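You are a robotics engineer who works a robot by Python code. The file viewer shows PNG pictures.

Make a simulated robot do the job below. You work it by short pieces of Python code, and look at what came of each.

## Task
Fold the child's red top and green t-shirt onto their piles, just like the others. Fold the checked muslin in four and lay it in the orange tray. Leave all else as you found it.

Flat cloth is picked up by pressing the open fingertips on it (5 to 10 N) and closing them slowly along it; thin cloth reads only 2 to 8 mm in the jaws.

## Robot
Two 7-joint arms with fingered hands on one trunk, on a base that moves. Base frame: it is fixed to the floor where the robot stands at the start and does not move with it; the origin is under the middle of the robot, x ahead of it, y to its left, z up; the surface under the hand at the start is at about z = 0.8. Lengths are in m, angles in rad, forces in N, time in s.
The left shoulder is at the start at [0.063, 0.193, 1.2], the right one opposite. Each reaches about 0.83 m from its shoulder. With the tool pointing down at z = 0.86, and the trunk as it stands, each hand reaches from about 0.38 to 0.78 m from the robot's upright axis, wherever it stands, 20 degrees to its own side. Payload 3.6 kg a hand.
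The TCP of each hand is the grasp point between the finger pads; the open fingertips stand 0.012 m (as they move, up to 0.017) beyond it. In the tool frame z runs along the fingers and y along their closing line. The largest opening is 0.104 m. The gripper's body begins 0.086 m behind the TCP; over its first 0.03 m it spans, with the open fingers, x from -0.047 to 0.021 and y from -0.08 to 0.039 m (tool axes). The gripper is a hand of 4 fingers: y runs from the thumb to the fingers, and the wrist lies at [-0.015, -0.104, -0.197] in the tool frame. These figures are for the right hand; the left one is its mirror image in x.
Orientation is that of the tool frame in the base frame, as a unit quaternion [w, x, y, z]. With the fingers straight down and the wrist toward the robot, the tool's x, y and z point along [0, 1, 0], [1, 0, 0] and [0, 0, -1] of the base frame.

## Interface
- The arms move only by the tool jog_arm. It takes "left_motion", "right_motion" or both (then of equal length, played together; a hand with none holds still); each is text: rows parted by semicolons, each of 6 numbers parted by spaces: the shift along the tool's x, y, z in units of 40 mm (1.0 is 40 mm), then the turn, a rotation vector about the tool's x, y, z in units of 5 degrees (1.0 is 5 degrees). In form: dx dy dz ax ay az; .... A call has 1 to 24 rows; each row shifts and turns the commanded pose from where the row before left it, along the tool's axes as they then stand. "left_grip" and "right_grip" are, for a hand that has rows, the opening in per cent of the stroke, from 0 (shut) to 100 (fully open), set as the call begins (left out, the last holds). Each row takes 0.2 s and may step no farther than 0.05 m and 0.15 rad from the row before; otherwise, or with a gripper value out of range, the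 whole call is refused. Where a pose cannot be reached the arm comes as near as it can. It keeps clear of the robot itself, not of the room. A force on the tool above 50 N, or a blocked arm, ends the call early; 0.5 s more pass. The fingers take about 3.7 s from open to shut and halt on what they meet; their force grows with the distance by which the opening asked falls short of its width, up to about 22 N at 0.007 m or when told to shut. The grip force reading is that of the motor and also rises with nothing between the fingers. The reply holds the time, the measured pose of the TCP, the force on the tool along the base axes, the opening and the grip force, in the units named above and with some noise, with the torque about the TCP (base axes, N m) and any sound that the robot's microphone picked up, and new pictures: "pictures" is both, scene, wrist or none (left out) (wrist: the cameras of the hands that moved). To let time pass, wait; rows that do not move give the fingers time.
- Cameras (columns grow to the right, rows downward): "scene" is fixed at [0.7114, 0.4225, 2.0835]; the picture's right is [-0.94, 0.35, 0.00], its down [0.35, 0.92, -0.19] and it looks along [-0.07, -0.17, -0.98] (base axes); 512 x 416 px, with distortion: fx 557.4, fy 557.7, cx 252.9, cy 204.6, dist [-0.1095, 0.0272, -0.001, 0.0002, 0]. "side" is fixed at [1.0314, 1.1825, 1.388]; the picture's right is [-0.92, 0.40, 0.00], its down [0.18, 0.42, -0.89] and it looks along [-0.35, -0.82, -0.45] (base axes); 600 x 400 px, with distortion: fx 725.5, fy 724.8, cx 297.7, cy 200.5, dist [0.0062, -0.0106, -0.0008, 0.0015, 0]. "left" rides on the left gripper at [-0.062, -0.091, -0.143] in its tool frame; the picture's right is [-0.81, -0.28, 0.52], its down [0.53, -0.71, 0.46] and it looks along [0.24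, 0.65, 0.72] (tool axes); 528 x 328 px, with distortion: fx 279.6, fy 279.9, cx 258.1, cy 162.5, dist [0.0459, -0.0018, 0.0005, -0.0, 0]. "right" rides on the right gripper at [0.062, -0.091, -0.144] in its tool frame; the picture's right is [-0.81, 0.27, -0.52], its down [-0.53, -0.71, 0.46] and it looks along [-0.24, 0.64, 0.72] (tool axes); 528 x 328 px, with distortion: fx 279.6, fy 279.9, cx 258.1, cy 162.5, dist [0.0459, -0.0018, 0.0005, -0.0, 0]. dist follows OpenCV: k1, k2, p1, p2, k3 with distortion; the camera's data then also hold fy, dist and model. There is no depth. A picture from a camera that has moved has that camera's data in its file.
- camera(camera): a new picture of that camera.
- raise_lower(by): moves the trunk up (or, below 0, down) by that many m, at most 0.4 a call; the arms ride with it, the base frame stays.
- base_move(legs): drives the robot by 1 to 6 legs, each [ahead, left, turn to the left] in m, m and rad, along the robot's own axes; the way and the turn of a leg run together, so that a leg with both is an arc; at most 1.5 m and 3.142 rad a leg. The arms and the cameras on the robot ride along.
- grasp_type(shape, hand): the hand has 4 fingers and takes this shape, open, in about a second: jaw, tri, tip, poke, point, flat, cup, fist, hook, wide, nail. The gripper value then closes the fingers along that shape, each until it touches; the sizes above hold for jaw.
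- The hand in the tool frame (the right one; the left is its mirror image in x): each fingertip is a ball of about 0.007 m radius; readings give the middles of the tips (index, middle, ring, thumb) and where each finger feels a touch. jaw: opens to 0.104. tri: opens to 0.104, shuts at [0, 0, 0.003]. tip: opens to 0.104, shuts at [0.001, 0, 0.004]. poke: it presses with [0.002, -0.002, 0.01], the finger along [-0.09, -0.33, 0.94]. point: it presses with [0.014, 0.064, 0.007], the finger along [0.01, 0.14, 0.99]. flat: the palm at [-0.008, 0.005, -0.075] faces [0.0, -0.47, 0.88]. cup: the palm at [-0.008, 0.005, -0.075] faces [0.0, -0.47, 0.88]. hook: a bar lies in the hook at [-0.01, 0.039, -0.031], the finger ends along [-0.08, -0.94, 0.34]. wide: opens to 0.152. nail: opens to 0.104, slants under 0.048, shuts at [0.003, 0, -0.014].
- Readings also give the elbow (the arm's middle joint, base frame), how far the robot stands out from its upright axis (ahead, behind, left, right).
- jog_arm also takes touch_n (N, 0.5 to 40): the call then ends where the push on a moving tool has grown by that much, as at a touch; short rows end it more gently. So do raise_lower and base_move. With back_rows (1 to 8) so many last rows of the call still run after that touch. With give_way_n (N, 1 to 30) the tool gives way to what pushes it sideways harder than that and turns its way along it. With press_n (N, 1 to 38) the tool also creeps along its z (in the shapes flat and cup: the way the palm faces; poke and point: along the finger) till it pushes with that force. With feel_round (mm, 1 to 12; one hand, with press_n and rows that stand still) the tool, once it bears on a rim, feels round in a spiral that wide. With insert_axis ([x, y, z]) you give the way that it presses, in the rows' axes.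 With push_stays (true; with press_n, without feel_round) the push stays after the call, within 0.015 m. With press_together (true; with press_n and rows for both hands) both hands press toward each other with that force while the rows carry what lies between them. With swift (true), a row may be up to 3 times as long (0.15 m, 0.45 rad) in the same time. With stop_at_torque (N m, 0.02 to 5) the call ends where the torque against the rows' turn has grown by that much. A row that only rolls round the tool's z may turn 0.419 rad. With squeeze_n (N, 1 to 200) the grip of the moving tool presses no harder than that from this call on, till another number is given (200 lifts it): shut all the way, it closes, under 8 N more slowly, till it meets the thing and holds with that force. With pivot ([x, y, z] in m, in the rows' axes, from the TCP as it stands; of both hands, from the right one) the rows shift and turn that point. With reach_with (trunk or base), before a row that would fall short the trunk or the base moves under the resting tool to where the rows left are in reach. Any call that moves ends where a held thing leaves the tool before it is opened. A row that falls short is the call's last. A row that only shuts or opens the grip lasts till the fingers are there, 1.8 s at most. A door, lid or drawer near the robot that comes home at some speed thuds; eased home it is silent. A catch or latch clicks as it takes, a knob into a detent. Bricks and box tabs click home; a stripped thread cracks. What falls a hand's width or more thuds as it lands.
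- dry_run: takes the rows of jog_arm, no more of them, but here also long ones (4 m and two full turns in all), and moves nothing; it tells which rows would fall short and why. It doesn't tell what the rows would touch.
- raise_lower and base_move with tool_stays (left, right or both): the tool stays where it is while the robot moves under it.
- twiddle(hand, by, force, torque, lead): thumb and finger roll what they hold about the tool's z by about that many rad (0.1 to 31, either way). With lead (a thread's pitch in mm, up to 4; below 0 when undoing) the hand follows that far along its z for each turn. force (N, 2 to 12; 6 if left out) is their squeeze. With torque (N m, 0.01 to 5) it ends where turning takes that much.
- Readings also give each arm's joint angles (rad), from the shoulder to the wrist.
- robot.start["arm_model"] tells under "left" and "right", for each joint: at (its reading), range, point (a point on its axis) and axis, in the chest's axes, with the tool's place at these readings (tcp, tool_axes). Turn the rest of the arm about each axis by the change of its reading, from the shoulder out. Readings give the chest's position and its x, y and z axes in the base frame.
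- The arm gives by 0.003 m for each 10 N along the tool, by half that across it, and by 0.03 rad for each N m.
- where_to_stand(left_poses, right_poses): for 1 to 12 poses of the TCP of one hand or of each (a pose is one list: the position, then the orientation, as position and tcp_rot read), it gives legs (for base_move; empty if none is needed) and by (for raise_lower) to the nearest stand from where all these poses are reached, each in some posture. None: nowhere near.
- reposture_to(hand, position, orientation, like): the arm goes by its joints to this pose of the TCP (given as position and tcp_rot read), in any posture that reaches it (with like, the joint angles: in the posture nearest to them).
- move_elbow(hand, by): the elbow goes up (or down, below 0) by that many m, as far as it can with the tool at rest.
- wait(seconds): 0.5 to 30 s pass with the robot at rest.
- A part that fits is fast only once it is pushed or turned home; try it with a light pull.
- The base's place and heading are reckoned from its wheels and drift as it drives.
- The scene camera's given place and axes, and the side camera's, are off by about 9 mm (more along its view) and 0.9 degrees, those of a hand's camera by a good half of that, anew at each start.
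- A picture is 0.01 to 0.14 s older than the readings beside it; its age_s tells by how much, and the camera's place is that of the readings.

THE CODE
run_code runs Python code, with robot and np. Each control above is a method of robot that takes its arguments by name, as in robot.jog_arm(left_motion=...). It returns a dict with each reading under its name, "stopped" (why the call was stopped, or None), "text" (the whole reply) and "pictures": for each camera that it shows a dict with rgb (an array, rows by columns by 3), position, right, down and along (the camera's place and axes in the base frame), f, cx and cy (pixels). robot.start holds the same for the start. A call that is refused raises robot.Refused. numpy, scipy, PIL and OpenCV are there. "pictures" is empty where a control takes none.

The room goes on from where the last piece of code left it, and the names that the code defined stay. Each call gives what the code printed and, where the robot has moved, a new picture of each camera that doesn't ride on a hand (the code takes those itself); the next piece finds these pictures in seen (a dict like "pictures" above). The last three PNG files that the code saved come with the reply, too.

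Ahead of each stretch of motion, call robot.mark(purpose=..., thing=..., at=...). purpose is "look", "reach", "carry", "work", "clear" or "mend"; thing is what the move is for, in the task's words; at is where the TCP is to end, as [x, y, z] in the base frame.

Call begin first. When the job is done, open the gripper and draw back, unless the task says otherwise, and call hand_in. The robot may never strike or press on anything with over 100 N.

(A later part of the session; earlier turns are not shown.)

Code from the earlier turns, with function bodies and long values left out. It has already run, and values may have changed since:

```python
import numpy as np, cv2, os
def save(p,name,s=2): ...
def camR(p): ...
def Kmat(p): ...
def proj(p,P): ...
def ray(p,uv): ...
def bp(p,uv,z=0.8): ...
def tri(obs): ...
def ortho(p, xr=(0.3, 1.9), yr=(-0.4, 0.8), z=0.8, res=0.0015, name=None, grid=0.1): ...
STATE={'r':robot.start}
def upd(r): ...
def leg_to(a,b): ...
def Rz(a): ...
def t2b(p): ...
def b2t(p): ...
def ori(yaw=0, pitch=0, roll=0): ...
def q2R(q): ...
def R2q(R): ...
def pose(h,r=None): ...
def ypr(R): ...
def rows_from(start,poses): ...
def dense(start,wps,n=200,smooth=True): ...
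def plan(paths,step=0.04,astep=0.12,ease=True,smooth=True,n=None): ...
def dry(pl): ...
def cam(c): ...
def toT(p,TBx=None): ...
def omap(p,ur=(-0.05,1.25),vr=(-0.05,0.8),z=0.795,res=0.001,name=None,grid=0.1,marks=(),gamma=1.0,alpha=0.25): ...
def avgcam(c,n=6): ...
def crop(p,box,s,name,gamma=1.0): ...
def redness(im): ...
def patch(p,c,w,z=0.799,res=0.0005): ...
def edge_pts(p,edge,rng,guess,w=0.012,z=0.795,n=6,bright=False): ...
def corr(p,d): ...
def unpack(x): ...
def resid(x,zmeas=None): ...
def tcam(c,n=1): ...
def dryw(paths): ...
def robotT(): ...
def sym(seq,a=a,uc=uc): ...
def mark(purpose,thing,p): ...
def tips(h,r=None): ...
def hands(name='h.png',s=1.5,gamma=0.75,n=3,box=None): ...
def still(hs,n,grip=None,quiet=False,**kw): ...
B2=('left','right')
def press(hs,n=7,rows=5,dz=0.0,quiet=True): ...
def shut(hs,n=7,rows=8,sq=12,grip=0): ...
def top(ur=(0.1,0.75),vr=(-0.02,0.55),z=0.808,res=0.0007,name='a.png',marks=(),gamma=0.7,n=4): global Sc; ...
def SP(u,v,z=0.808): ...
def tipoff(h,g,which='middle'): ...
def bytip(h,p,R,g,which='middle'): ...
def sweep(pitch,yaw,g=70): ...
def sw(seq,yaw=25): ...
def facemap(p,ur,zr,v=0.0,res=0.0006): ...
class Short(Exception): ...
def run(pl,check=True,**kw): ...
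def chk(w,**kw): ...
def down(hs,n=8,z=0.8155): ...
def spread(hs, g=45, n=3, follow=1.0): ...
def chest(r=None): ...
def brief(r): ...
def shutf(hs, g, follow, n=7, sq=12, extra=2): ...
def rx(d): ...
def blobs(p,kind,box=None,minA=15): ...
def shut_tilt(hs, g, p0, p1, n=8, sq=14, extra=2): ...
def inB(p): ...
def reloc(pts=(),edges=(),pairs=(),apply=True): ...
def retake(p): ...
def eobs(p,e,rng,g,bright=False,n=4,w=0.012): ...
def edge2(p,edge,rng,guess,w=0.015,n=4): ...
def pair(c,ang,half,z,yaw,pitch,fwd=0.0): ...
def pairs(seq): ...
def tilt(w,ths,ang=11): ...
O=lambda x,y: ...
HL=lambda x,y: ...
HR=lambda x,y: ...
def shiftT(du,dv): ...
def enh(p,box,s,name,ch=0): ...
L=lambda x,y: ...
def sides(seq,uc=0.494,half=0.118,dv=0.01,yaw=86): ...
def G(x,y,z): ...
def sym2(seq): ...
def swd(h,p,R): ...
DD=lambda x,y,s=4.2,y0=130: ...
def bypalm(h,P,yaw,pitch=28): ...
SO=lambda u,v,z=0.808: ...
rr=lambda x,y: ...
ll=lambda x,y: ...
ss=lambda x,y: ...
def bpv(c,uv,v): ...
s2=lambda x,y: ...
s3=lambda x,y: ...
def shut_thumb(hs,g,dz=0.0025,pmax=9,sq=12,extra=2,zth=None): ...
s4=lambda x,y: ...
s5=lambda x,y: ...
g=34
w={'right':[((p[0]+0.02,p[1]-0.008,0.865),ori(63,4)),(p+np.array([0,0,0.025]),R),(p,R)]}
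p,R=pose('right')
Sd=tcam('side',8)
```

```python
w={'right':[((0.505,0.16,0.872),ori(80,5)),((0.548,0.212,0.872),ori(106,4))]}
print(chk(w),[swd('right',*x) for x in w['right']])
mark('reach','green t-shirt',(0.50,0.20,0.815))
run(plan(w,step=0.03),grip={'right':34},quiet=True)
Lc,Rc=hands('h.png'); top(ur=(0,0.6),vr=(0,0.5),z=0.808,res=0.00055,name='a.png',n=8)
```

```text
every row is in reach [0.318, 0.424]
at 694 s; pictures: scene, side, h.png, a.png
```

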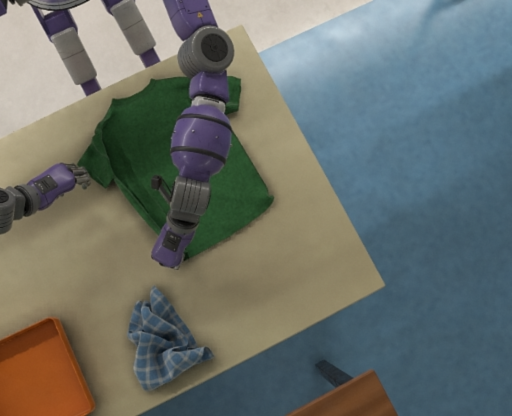

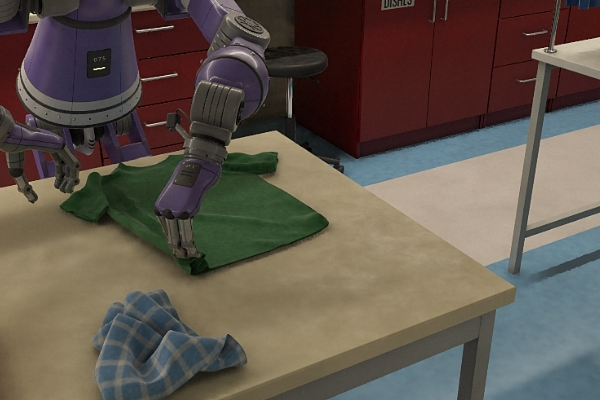

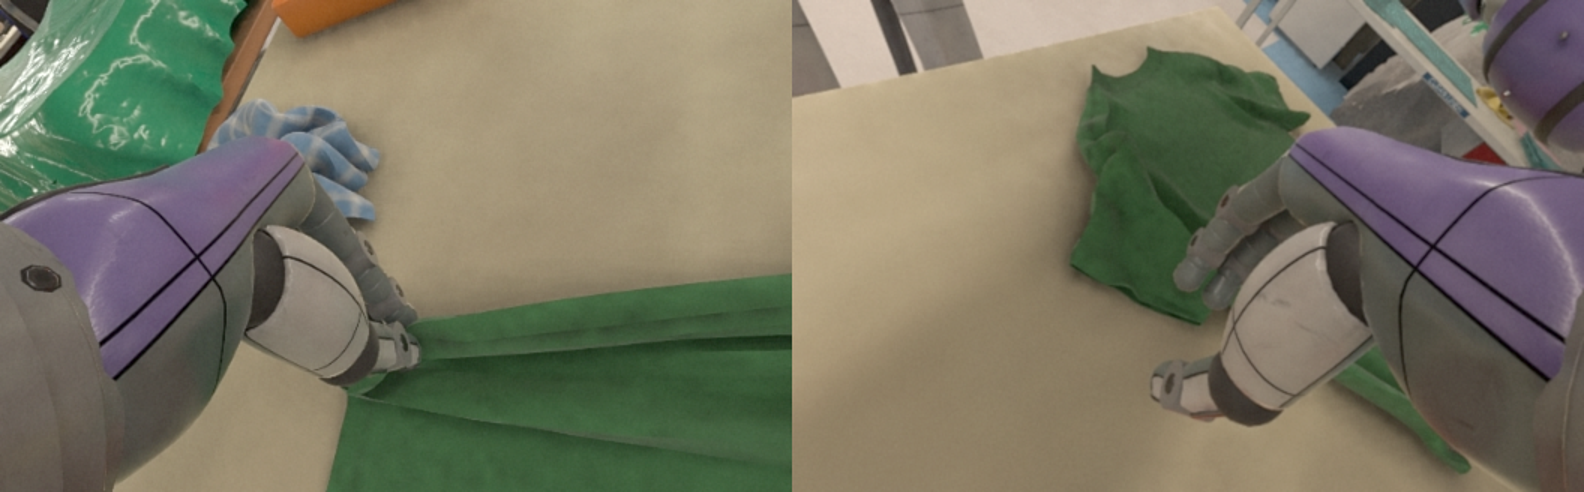

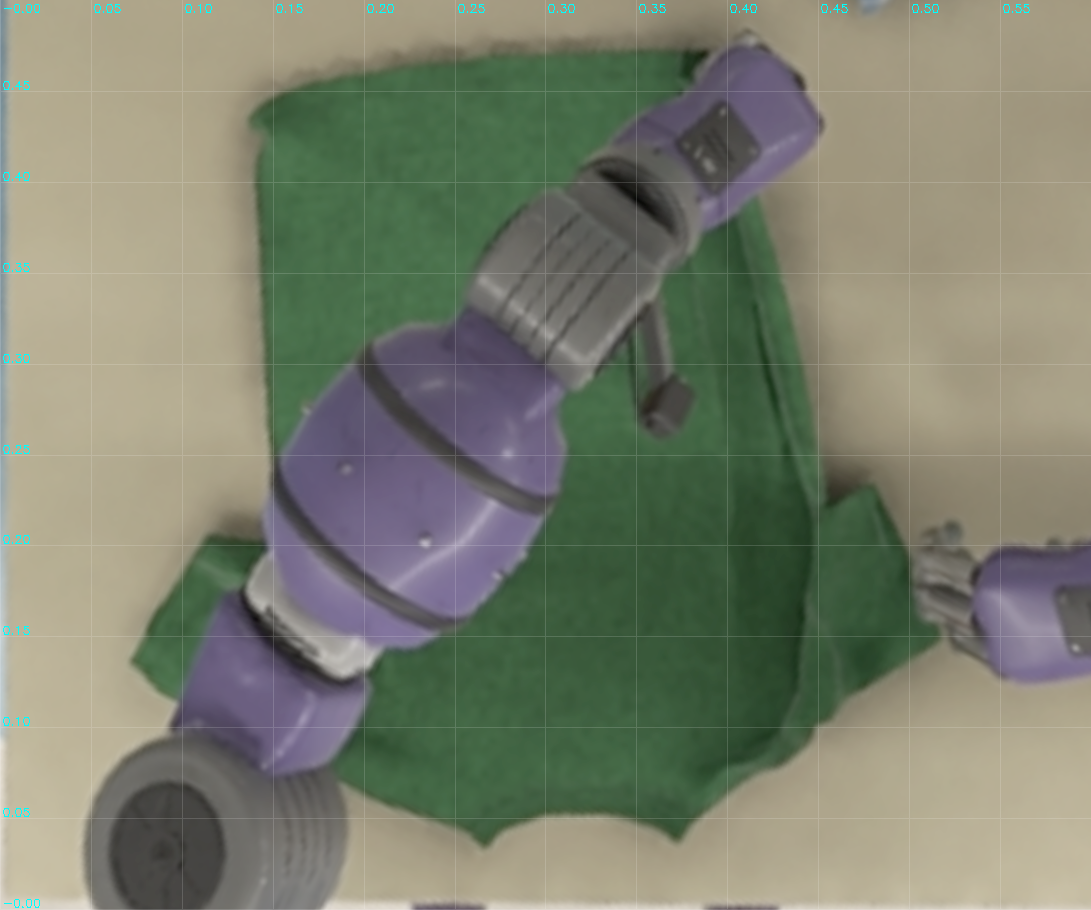

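```python
g=34; R=ori(110,3); p,_=bytip('right',(0.519,0.200,0.812),R,g,'thumb')
w={'right':[((p[0]+0.012,p[1]+0.004,0.848),R),((p[0],p[1],0.823),R)]}
print(chk(w),p)
run(plan(w,step=0.022),quiet=True); down(['right'],6,z=0.815); print(np.round(tips('right'),3))
mark('work','green t-shirt',(0.30,0.18,0.835))
shutf(['right'],g,0.6,n=6,sq=12)
p,R=pose('right'); q,Q=pose('left')
w={'right':[(p+np.array([0.006,0,0.012]),R),((0.506,0.189,0.833),ori(106,3))]}
run(plan(w,step=0.015))
Lc,Rc=hands('h.png'); top(ur=(0,0.6),vr=(0,0.5),z=0.808,res=0.00055,name='a.png',n=8)
Sd=tcam('side',6); enh(Sd,(50,110,370,300),4.5,'s.png')
```

```text
every row is in reach [0.4955 0.1915 0.8163]
press right p [0.4949 0.191  0.8133] F [-0.1  1.1  5.5] centre of load (tool) [ 0.019 -0.019 -0.002] None
[[0.473 0.176 0.811]
 [0.469 0.193 0.811]
 [0.462 0.207 0.815]
 [0.519 0.199 0.809]]
shut right p [0.4844 0.1872 0.8144] open 0.0 grip 11.8 F [-0.7, -0.7, 6.4] tips [[0.006, 0.0034, 0.0036], [-0.0105, 0.0013, 0.0051], [-0.0281, 0.0005, 0.0008], [-0.0003, -0.0126, 0.0036]] None 
t=700.0 stopped=None
  left: p=[0.4031 0.4434 0.8317] ypr=[-53.9  -0.2  -0.2] F=[ 0.2 -0.3  0. ] open=0.0 grip=11.5
  right: p=[0.5061 0.1898 0.8305] ypr=[105.9   2.8   0. ] F=[-0.2  1.  -0.1] open=0.0 grip=11.8 
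  right joints allow a turn about the tool's z of: [2.443, -2.443]
  elbows [0.158 0.149 1.046] [ 0.778 -0.     1.008] trunk [-0.37, 0.166]
at 700 s; pictures: scene, side, h.png, a.png, s.png
```

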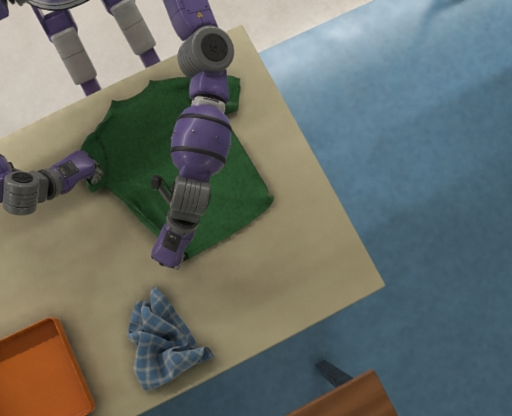

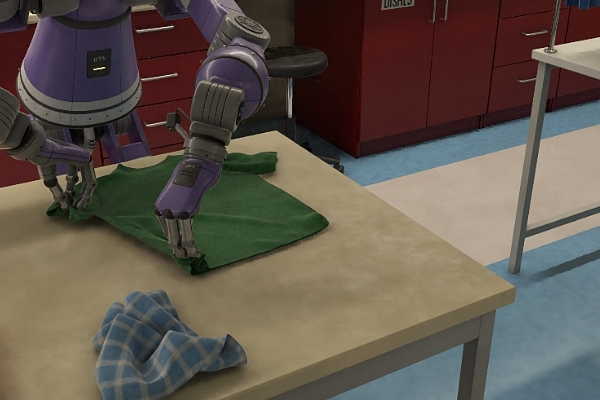

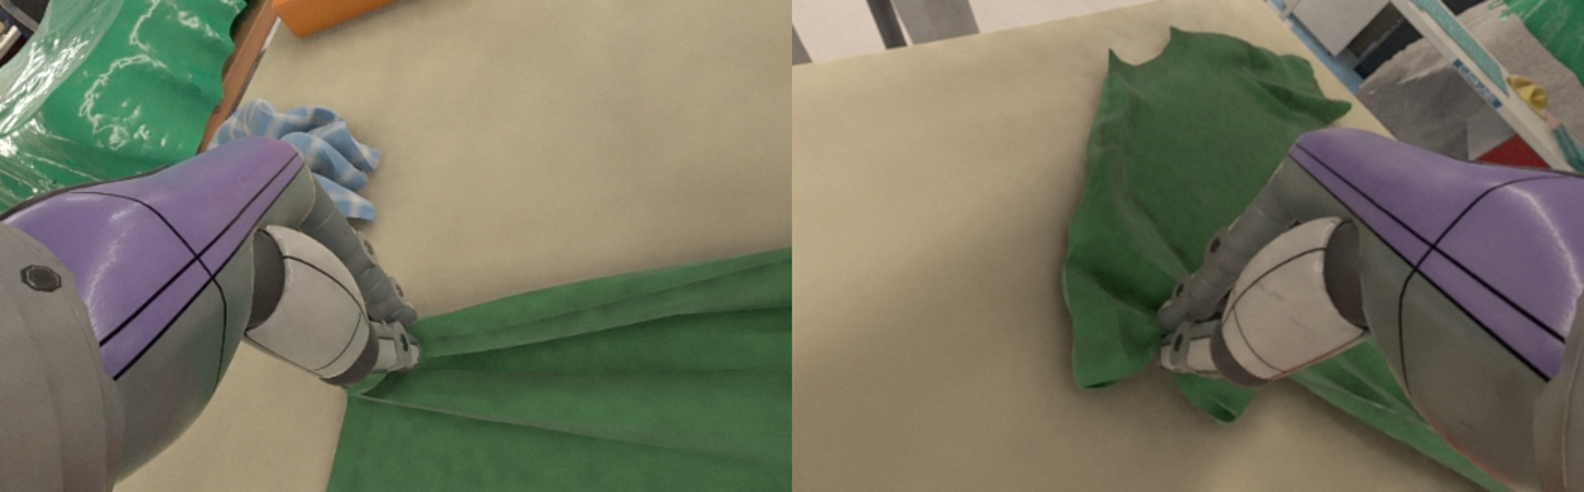

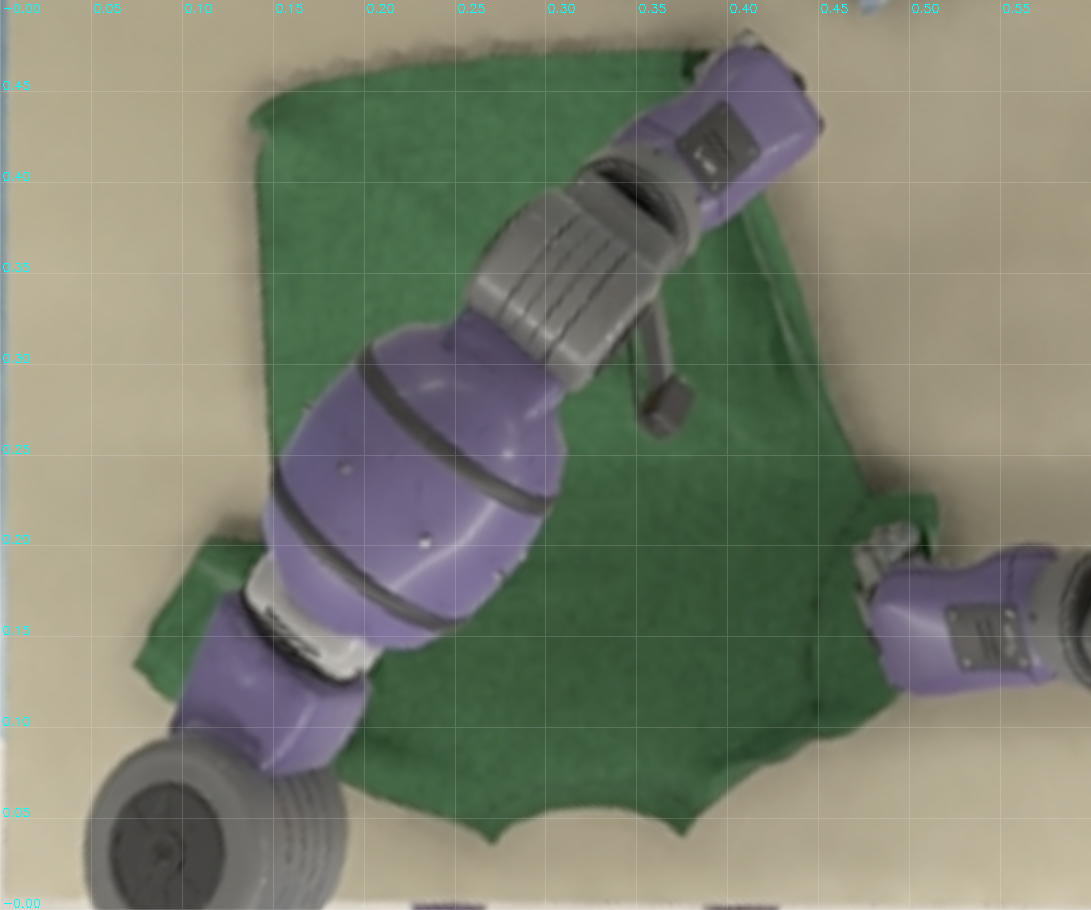

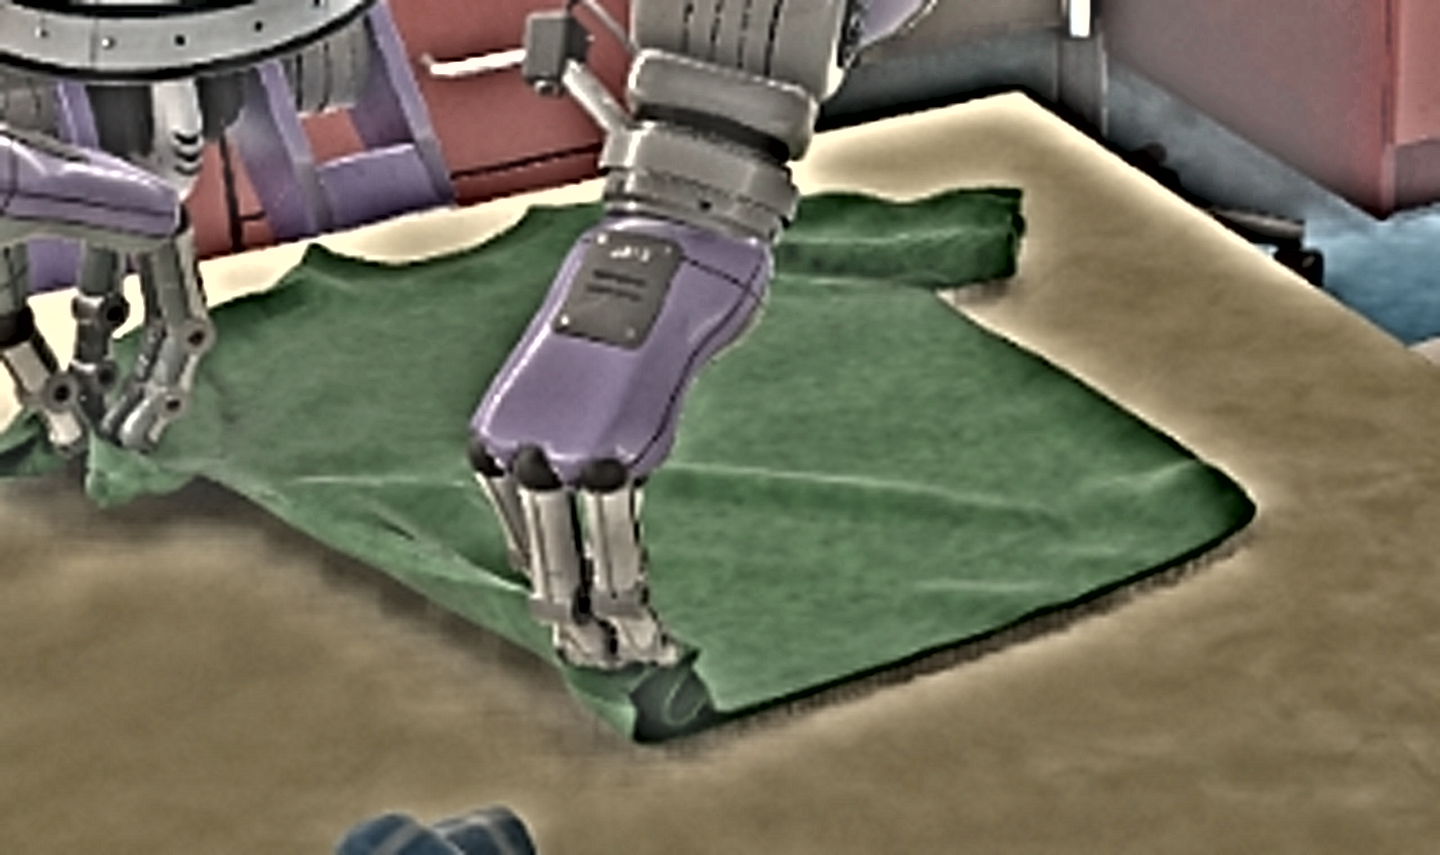

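```python
N0=np.array([0.323,0.038,0]); fa=3.4; ey=np.array([-np.sin(np.radians(fa)),np.cos(np.radians(fa)),0]); ex=np.array([ey[1],-ey[0],0])
w={'right':[(G(0.160,0.143,0.876),ori(98,-4)),(G(0.098,0.144,0.902),ori(87,-13)),(G(0.044,0.144,0.880),ori(76,-22)),(G(0.020,0.144,0.842),ori(70,-28))],
   'left':[(G(0.098,0.399,0.837),ori(-55,6)),(G(0.088,0.398,0.840),ori(-57,14)),(G(0.079,0.398,0.837),ori(-59,22)),(G(0.075,0.398,0.831),ori(-60,28))]}
print(chk(w),[[swd(h,*x) for x in w[h]] for h in w])
mark('work','green t-shirt',w['right'][-1][0])
run(plan(w,step=0.025))
mk=[G(s*0.0875,y,0) for s in(-1,1) for y in (0,0.1,0.2,0.3,0.42)]
Lc,Rc=hands('h.png'); top(ur=(0,0.58),vr=(0,0.5),z=0.81,res=0.00055,name='a.png',marks=mk)
Sd=tcam('side',6); enh(Sd,(50,110,370,300),4.5,'s.png')
```

```text
every row is in reach [[0.361, 0.343, 0.362, 0.391], [0.565, 0.55, 0.545, 0.546]]
t=702.8 stopped=None
  left: p=[0.3737 0.44   0.831 ] ypr=[-60.3  27.9   0. ] F=[-1.1 -0.2  0.2] open=0.0 grip=12.1
  right: p=[0.3351 0.1821 0.8422] ypr=[ 69.8 -27.9  -0.1] F=[ 0.2  0.6 -0.1] open=0.0 grip=12.0 
  left joints allow a turn about the tool's z of: [0.524, -0.175] | right joints allow a turn about the tool's z of: [1.92, -1.745]
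  elbows [0.074 0.104 0.967] [0.612 0.128 0.995] trunk [-0.37, 0.166]
at 703 s; pictures: scene, side, h.png, a.png, s.png
```

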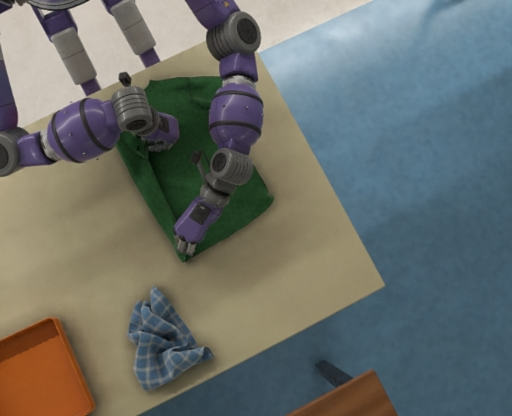

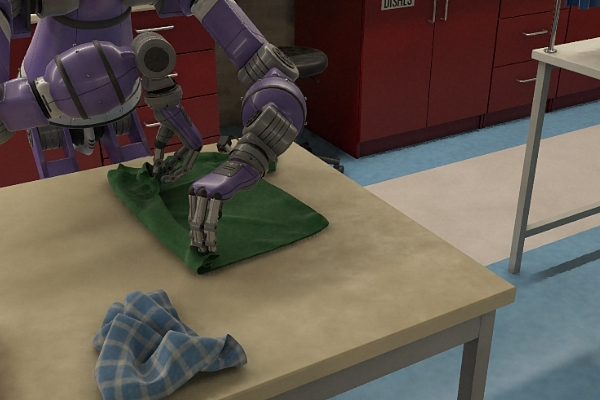

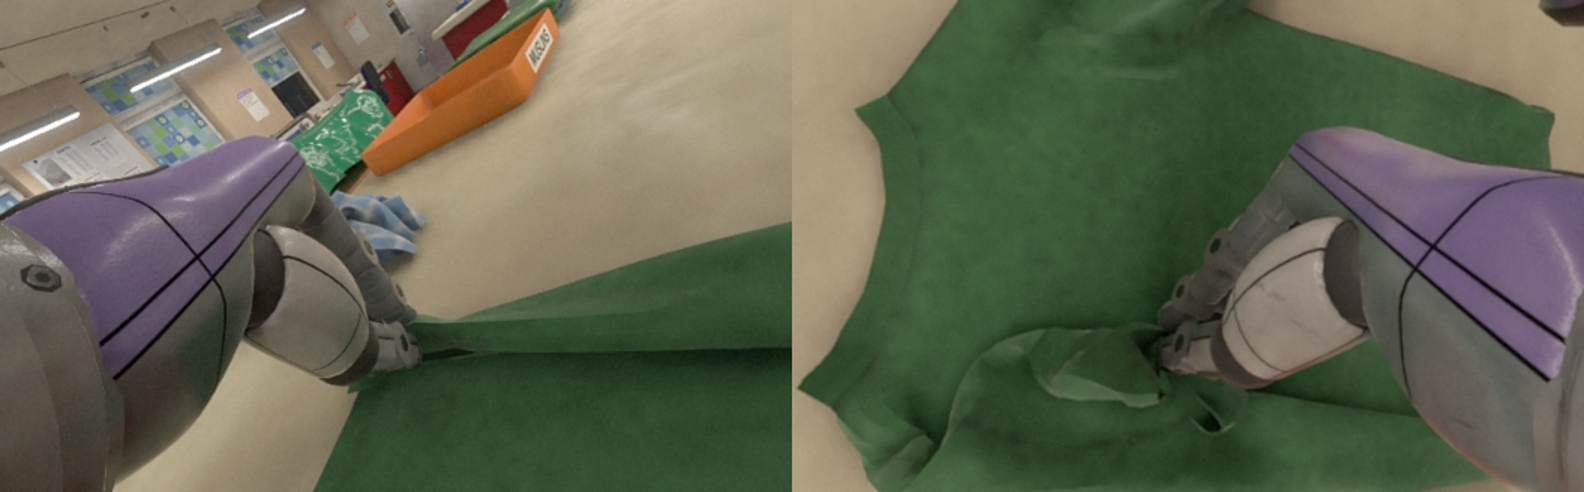

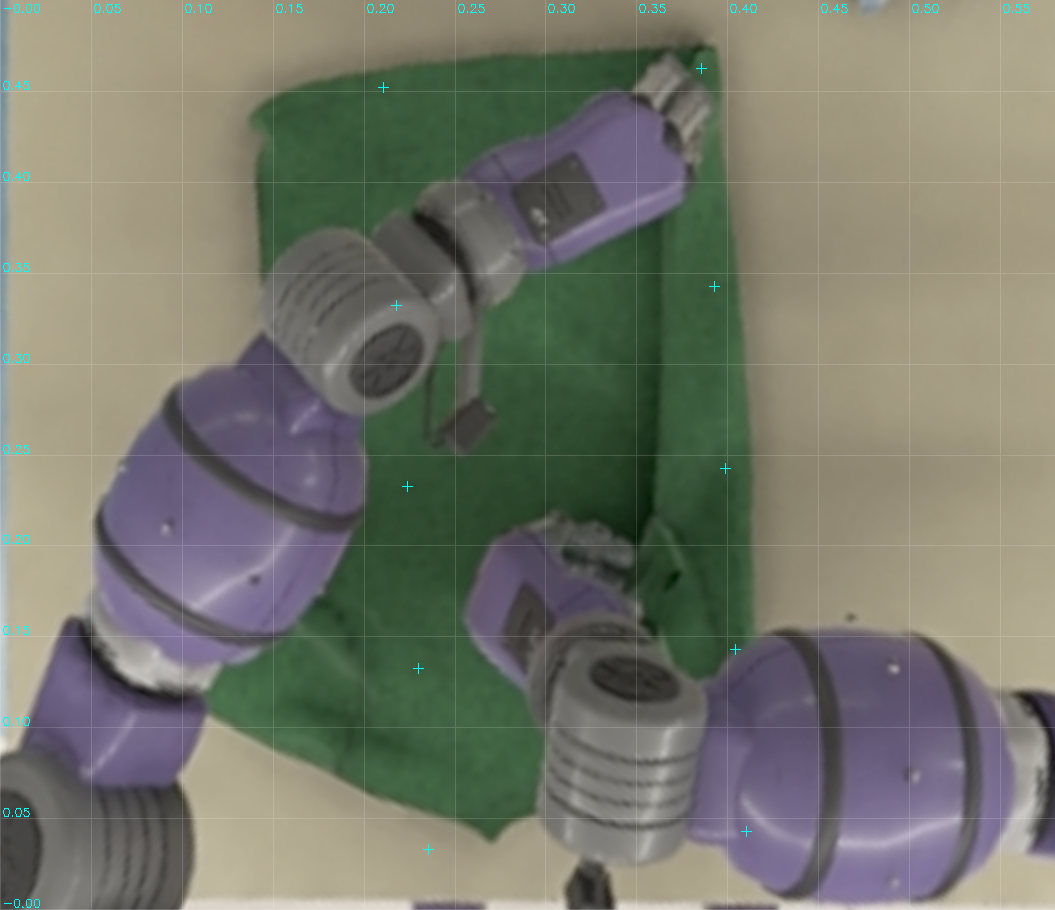

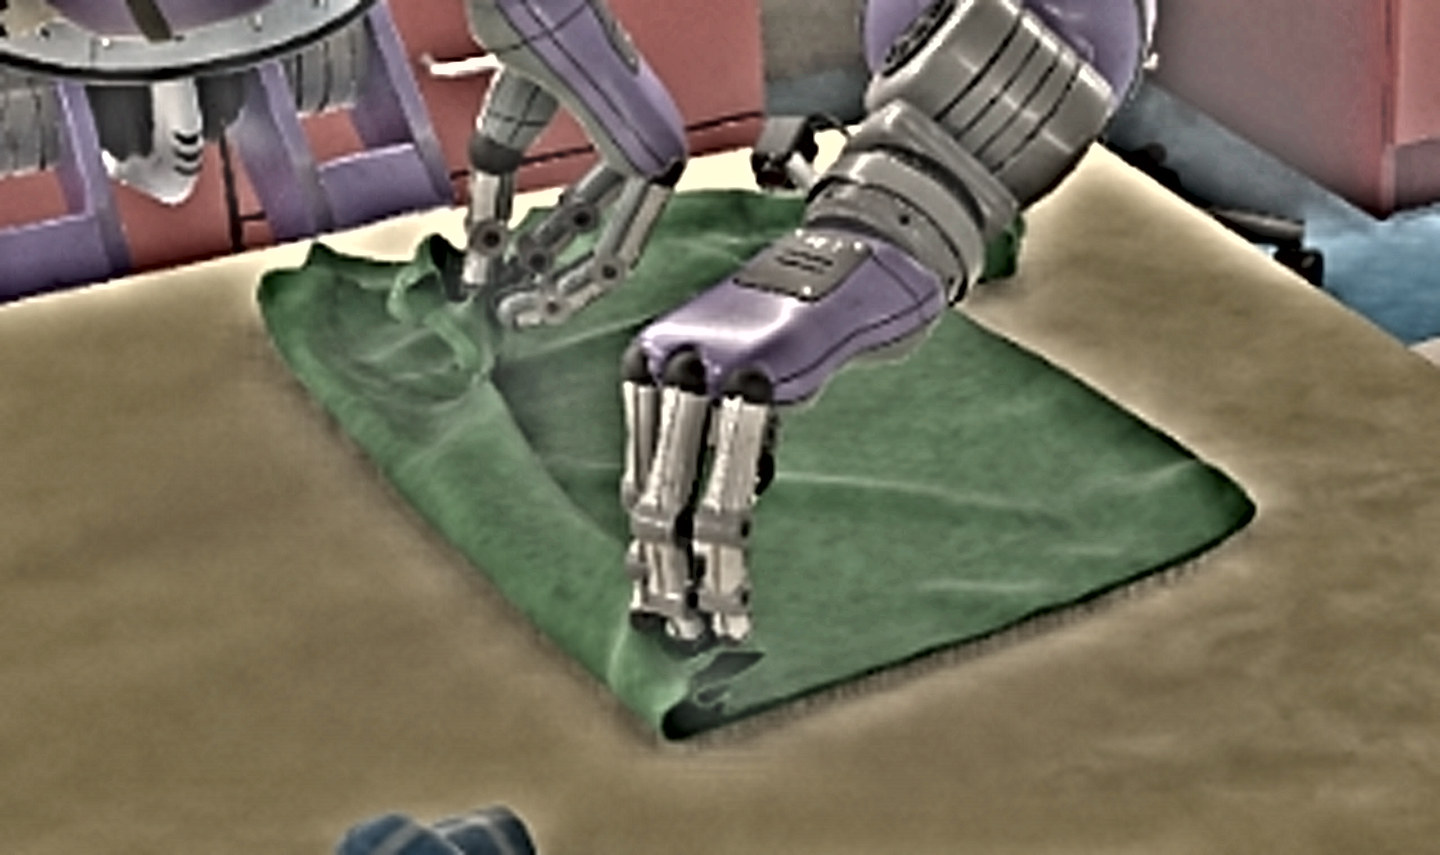

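```python
w={'right':[(G(-0.003,0.142,0.834),ori(66,-28))],'left':[(G(0.058,0.398,0.830),ori(-60,28))]}
run(plan(w,step=0.008))
Lc,Rc=hands('h.png'); top(ur=(0,0.58),vr=(0,0.5),z=0.81,res=0.00055,name='a.png',marks=mk)
Sd=tcam('side',6); enh(Sd,(90,130,230,230),9,'s.png')
toG=lambda P:np.round([(np.array(P)-N0)@ex,(np.array(P)-N0)@ey,P[2]],3)
```

```text
t=704.3 stopped=None
  left: p=[0.358  0.4386 0.8302] ypr=[-59.8  27.9  -0. ] F=[-0.8 -0.1  0.2] open=0.0 grip=11.8
  right: p=[0.312  0.1795 0.8338] ypr=[ 66.2 -28.    0.4] F=[ 0.7  0.7 -0.3] open=0.0 grip=11.9 
  left joints allow a turn about the tool's z of: [0.698, -0.175] | right joints allow a turn about the tool's z of: [1.745, -1.571]
  elbows [0.063 0.099 0.965] [0.592 0.131 0.989] trunk [-0.37, 0.166]
at 705 s; pictures: scene, side, h.png, a.png, s.png
```

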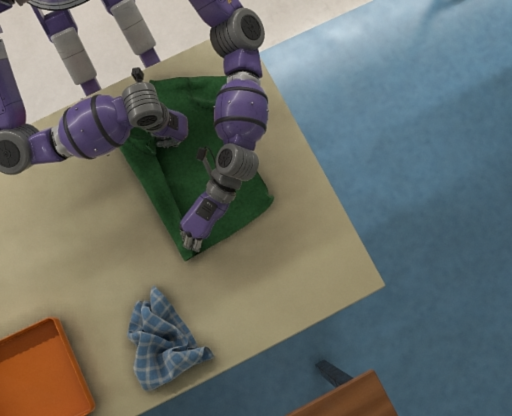

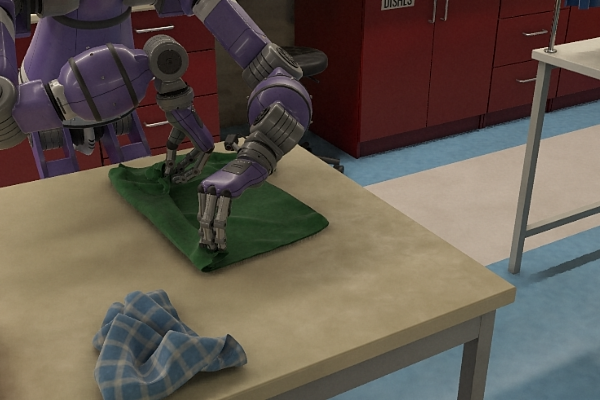

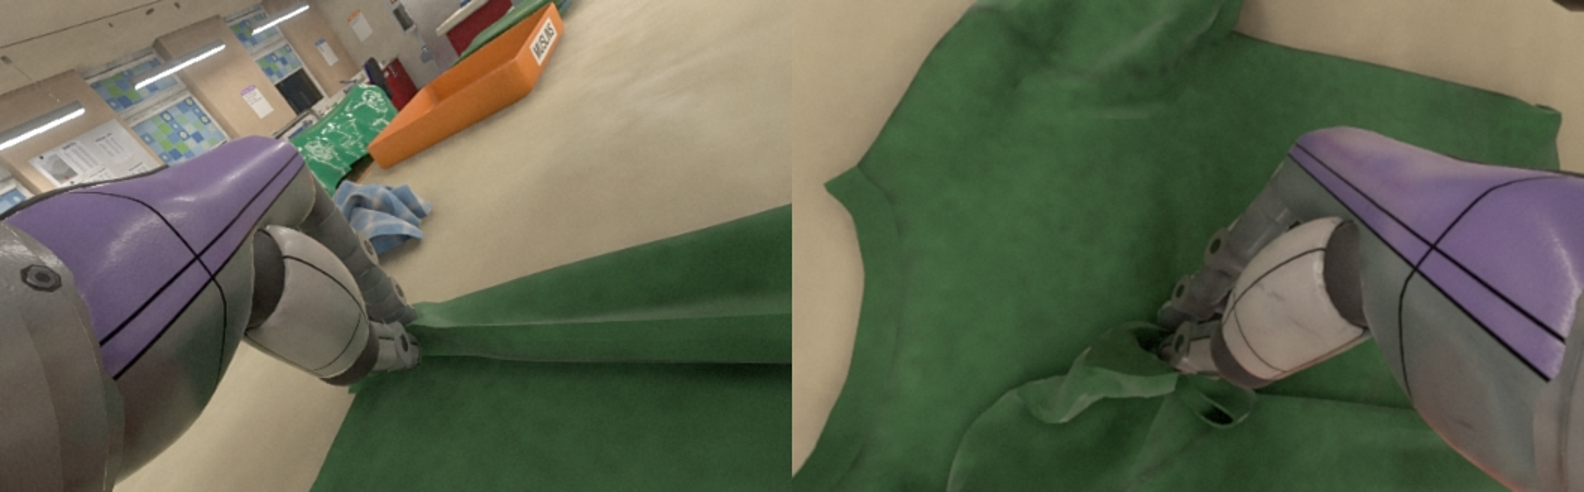

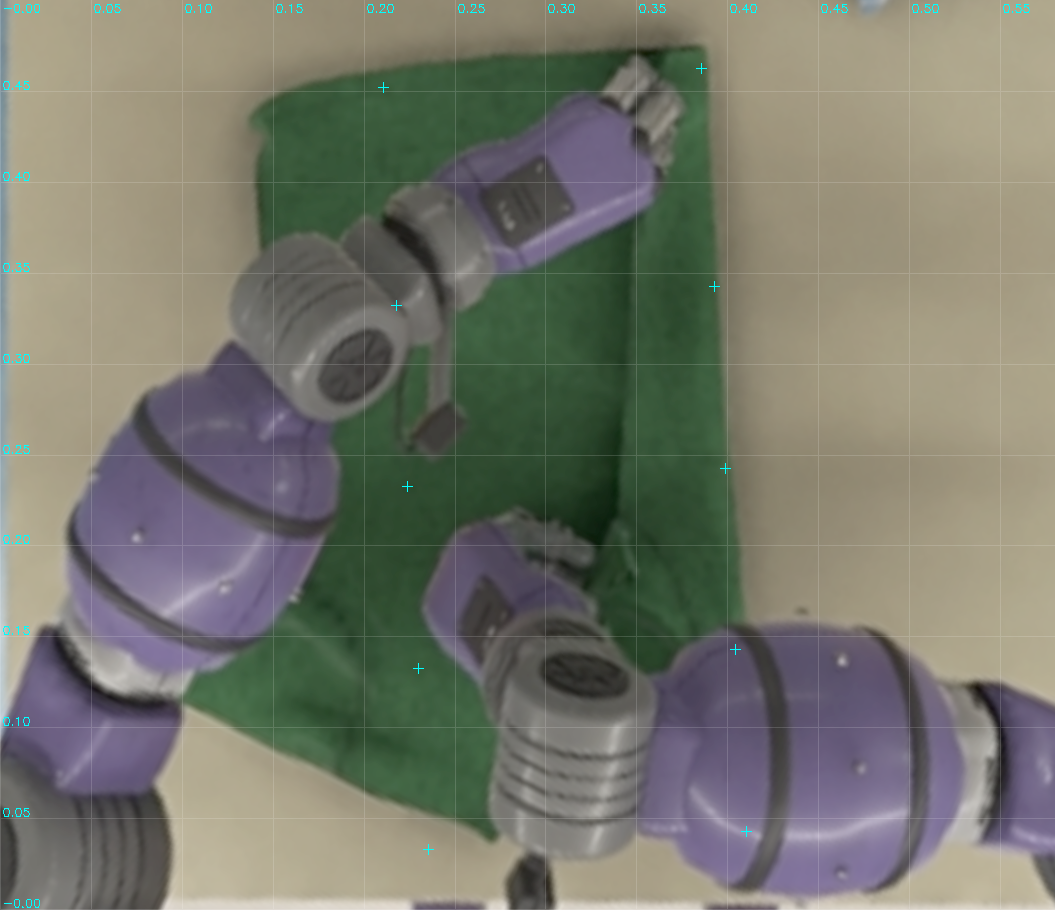

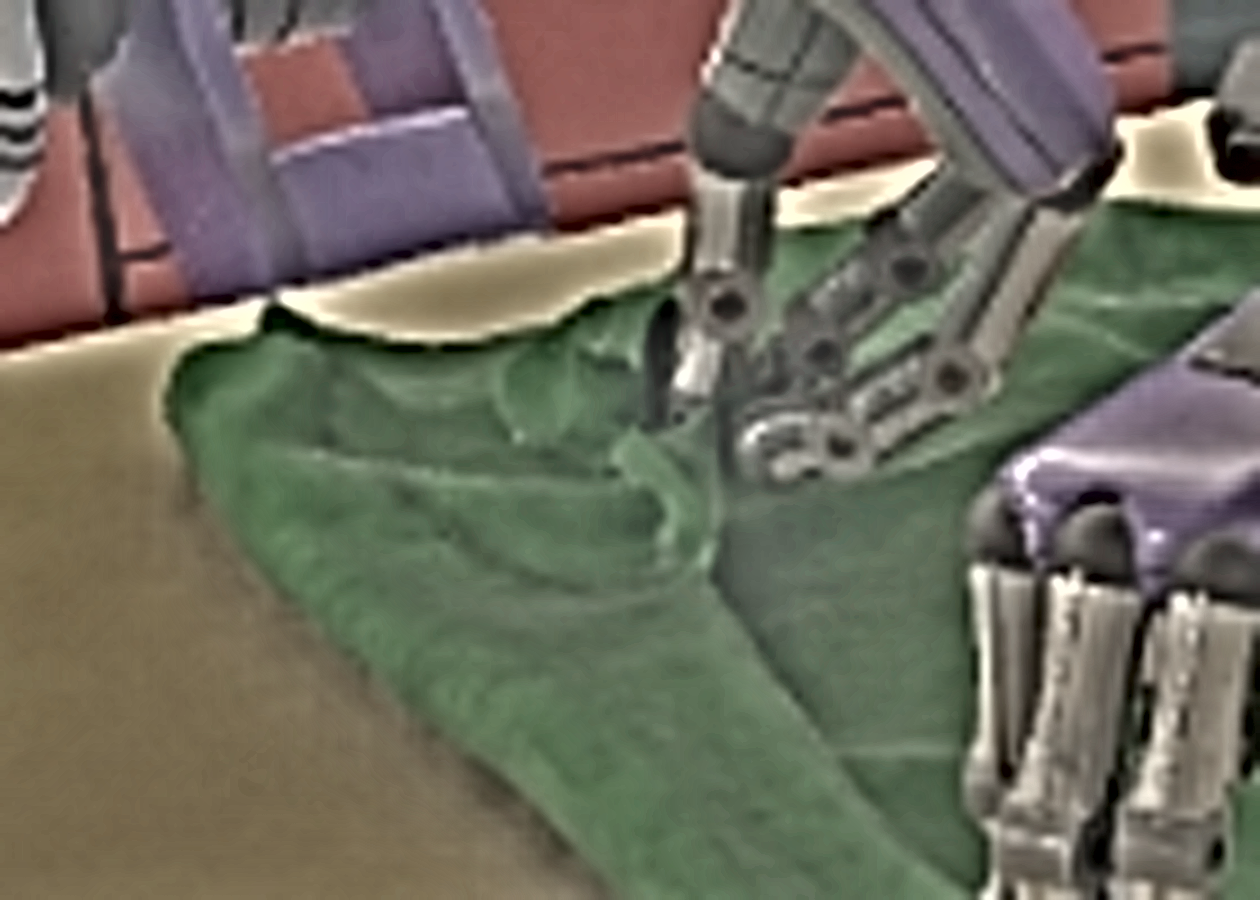

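```python
print(toG(bp(Sd,np.array([168/9+90,400/9+130]),0.812)),toG(bp(Sd,np.array([275/9+90,305/9+130]),0.812)))
mark('clear','green t-shirt',(0.25,0.2,0.90))
tl=tips('left'); tr=tips('right')
g=30
R1=ori(-62,16); R2=ori(72,-12)
a=bytip('left',(tl[1][0]+0.001,tl[1][1],0.828),R1,g); b=bytip('right',(tr[3][0]+0.002,tr[3][1]-0.002,0.832),R2,g,'thumb')
run(plan({'left':[a],'right':[b]},n=6,ease=False),grip={'left':g,'right':g},quiet=True)
R3=ori(-62,4)
w={'left':[(a[0]+np.array([-0.022,0,0.001]),ori(-62,8)),(a[0]+np.array([-0.045,-0.002,0.010]),R3),(a[0]+np.array([-0.10,-0.015,0.075]),R3)],
   'right':[(b[0]+np.array([-0.02,-0.012,0.0]),ori(74,-8)),(b[0]+np.array([-0.04,-0.022,0.010]),ori(74,-6)),((0.275,0.20,0.905),ori(66,-2))]}
print(chk(w))
run(plan(w,step=0.022))
Lc,Rc=hands('h.png'); top(ur=(0,0.58),vr=(0,0.5),z=0.81,res=0.00055,name='a.png',marks=mk)
Sd=tcam('side',6); enh(Sd,(90,120,340,285),5.5,'s.png')
```

```text
[0.084 0.031 0.812] [ 0.047 -0.004  0.812]
every row is in reach
t=708.8 stopped=None
  left: p=[0.2408 0.4118 0.9001] ypr=[-62.    3.8   0.2] F=[-0.  -0.1  0. ] open=0.0327 grip=0.0
  right: p=[0.275  0.2003 0.9046] ypr=[66.1 -2.1 -0. ] F=[ 0.5  0.6 -0.3] open=0.0324 grip=0.0 
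  left joints allow a turn about the tool's z of: [0.698, -2.793] | right joints allow a turn about the tool's z of: [2.443, -2.443]
  elbows [0.001 0.114 1.047] [0.628 0.119 0.987] trunk [-0.37, 0.166]
at 709 s; pictures: scene, side, h.png, a.png, s.png
```

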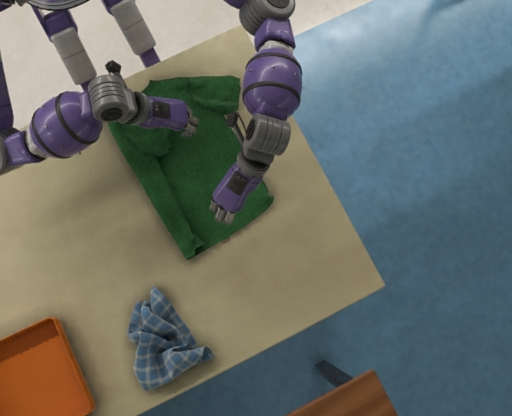

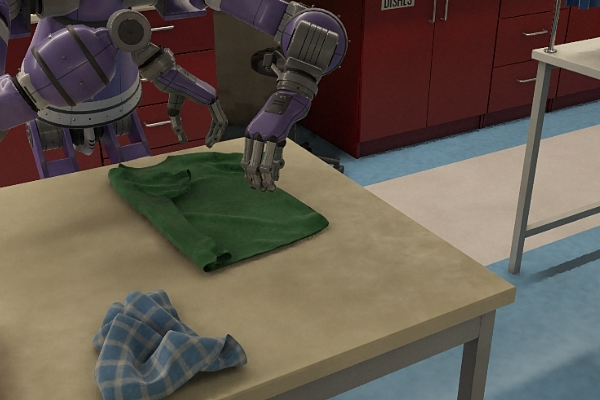

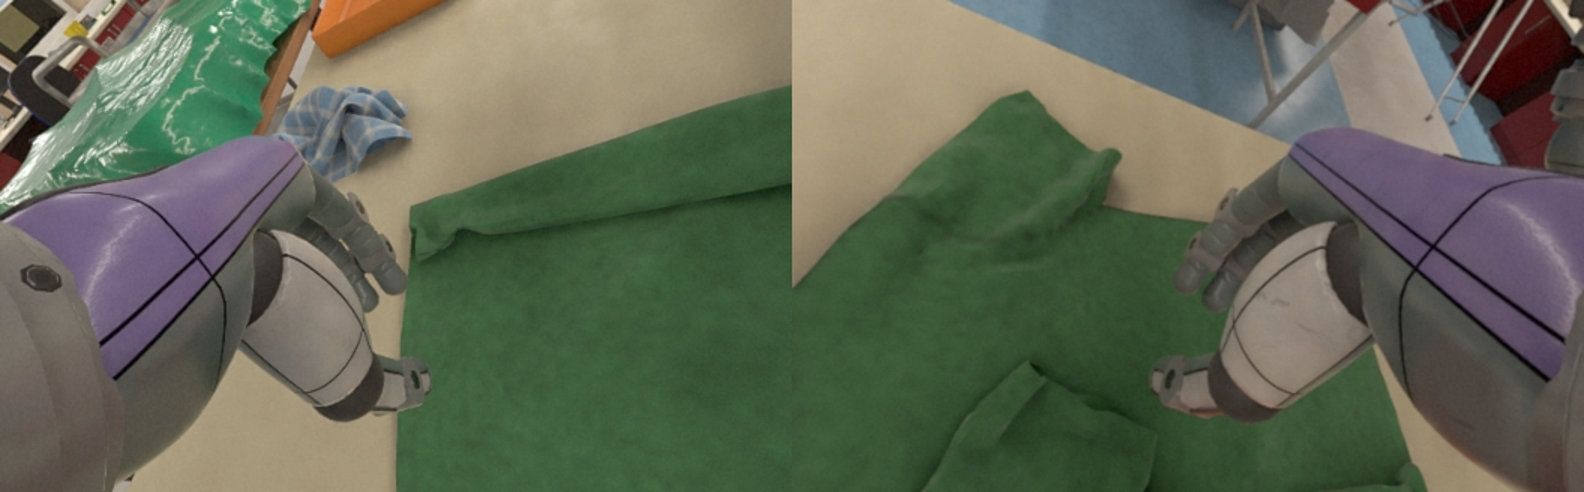

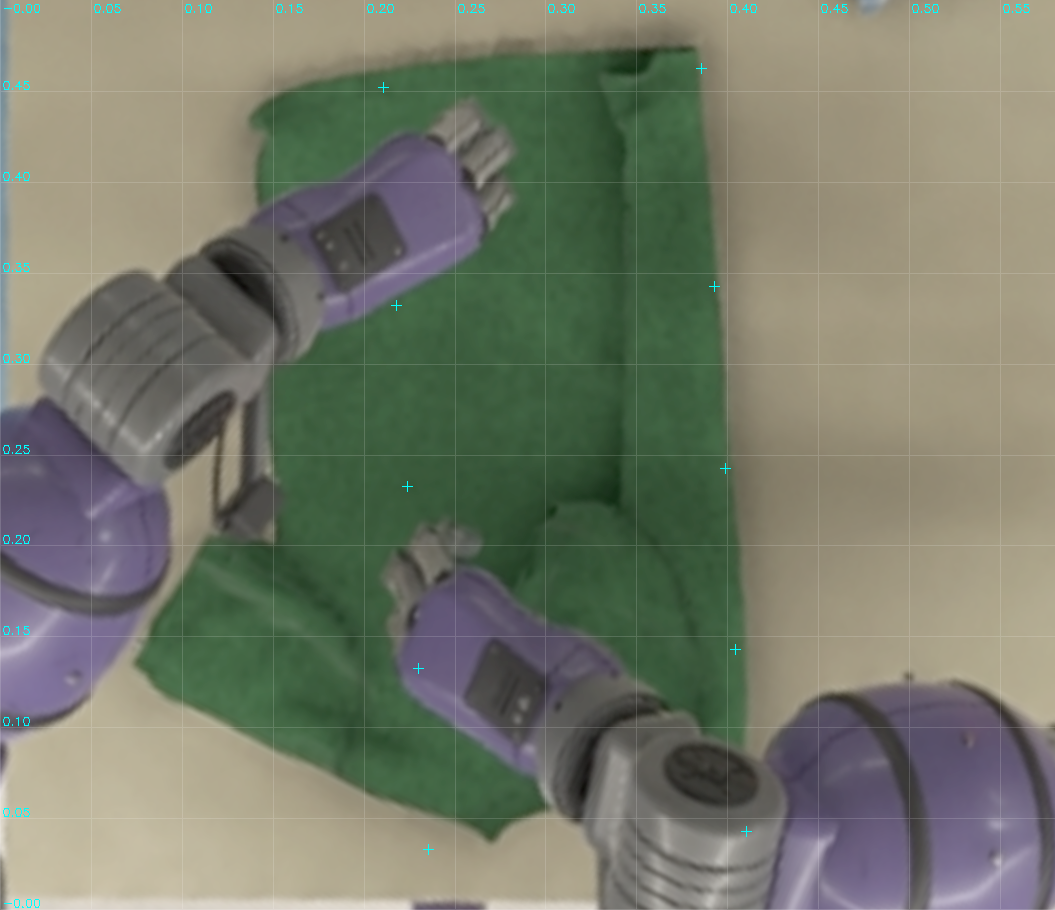

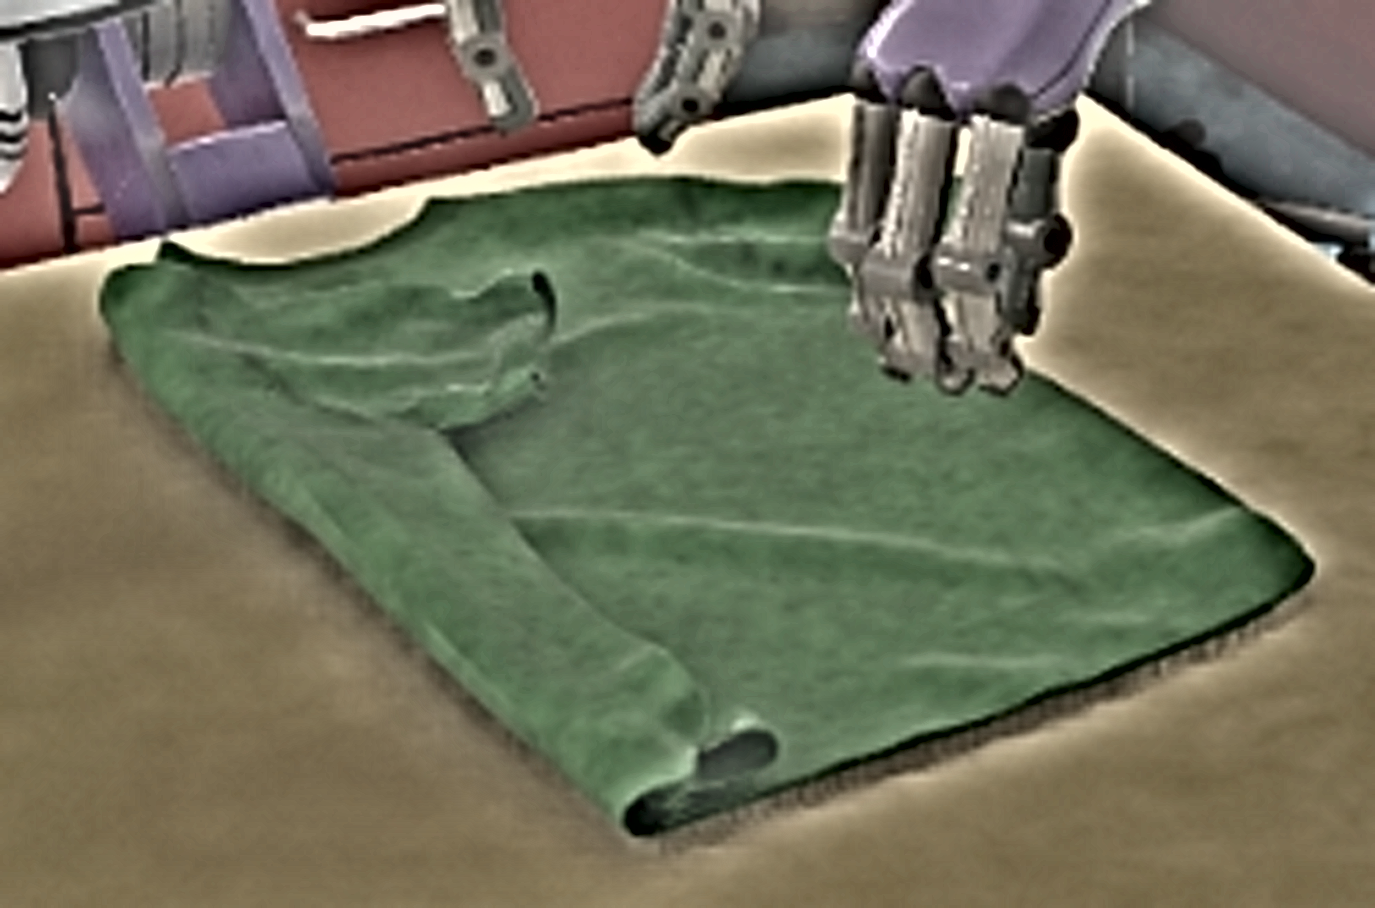

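```python
mark('reach','green t-shirt',(0.145,0.43,0.815))
r=upd(robot.base_move(legs=[[0.0,0.07,0]])); print(robotT(),r['stopped'],[np.round(pose(h)[0],3) for h in B2])
w={'left':[((0.085,0.34,0.915),ori(-72,4)),((0.05,0.24,0.905),ori(-94,4)),((0.062,0.187,0.875),ori(-108,3))],
   'right':[((0.235,0.275,0.915),ori(60,0)),((0.215,0.375,0.905),ori(56,0)),((0.168,0.412,0.875),ori(55,0))]}
print(chk(w),[[swd(h,*x) for x in w[h]] for h in w])
run(plan(w,step=0.035),grip={'left':34,'right':36})
Lc,Rc=hands('h.png',n=5); top(ur=(0,0.58),vr=(0,0.5),z=0.808,res=0.00055,name='a.png',marks=mk,n=6)
Sd=tcam('side',6); enh(Sd,(90,120,340,285),5.5,'s.png')
```

```text
(array([ 0.268 , -0.2257]), np.float64(1.7173494522764088)) None [array([0.172, 0.41 , 0.9  ]), array([0.206, 0.198, 0.904])]
every row is in reach [[0.483, 0.44, 0.411], [0.397, 0.493, 0.545]]
t=712.8 stopped=None
  left: p=[0.0625 0.1864 0.8749] ypr=[-108.1    3.1   -0.1] F=[ 0.1 -0.   0.2] open=0.0362 grip=0.0
  right: p=[0.1686 0.4122 0.8753] ypr=[55.1  0.1 -0.1] F=[0.3 0.8 0. ] open=0.0375 grip=0.1 
  left joints allow a turn about the tool's z of: [2.269, -3.491] | right joints allow a turn about the tool's z of: [1.745, -0.524]
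  elbows [-0.19  -0.011  1.041] [0.454 0.153 1.024] trunk [-0.369, 0.167]
at 713 s; pictures: scene, side, h.png, a.png, s.png
```

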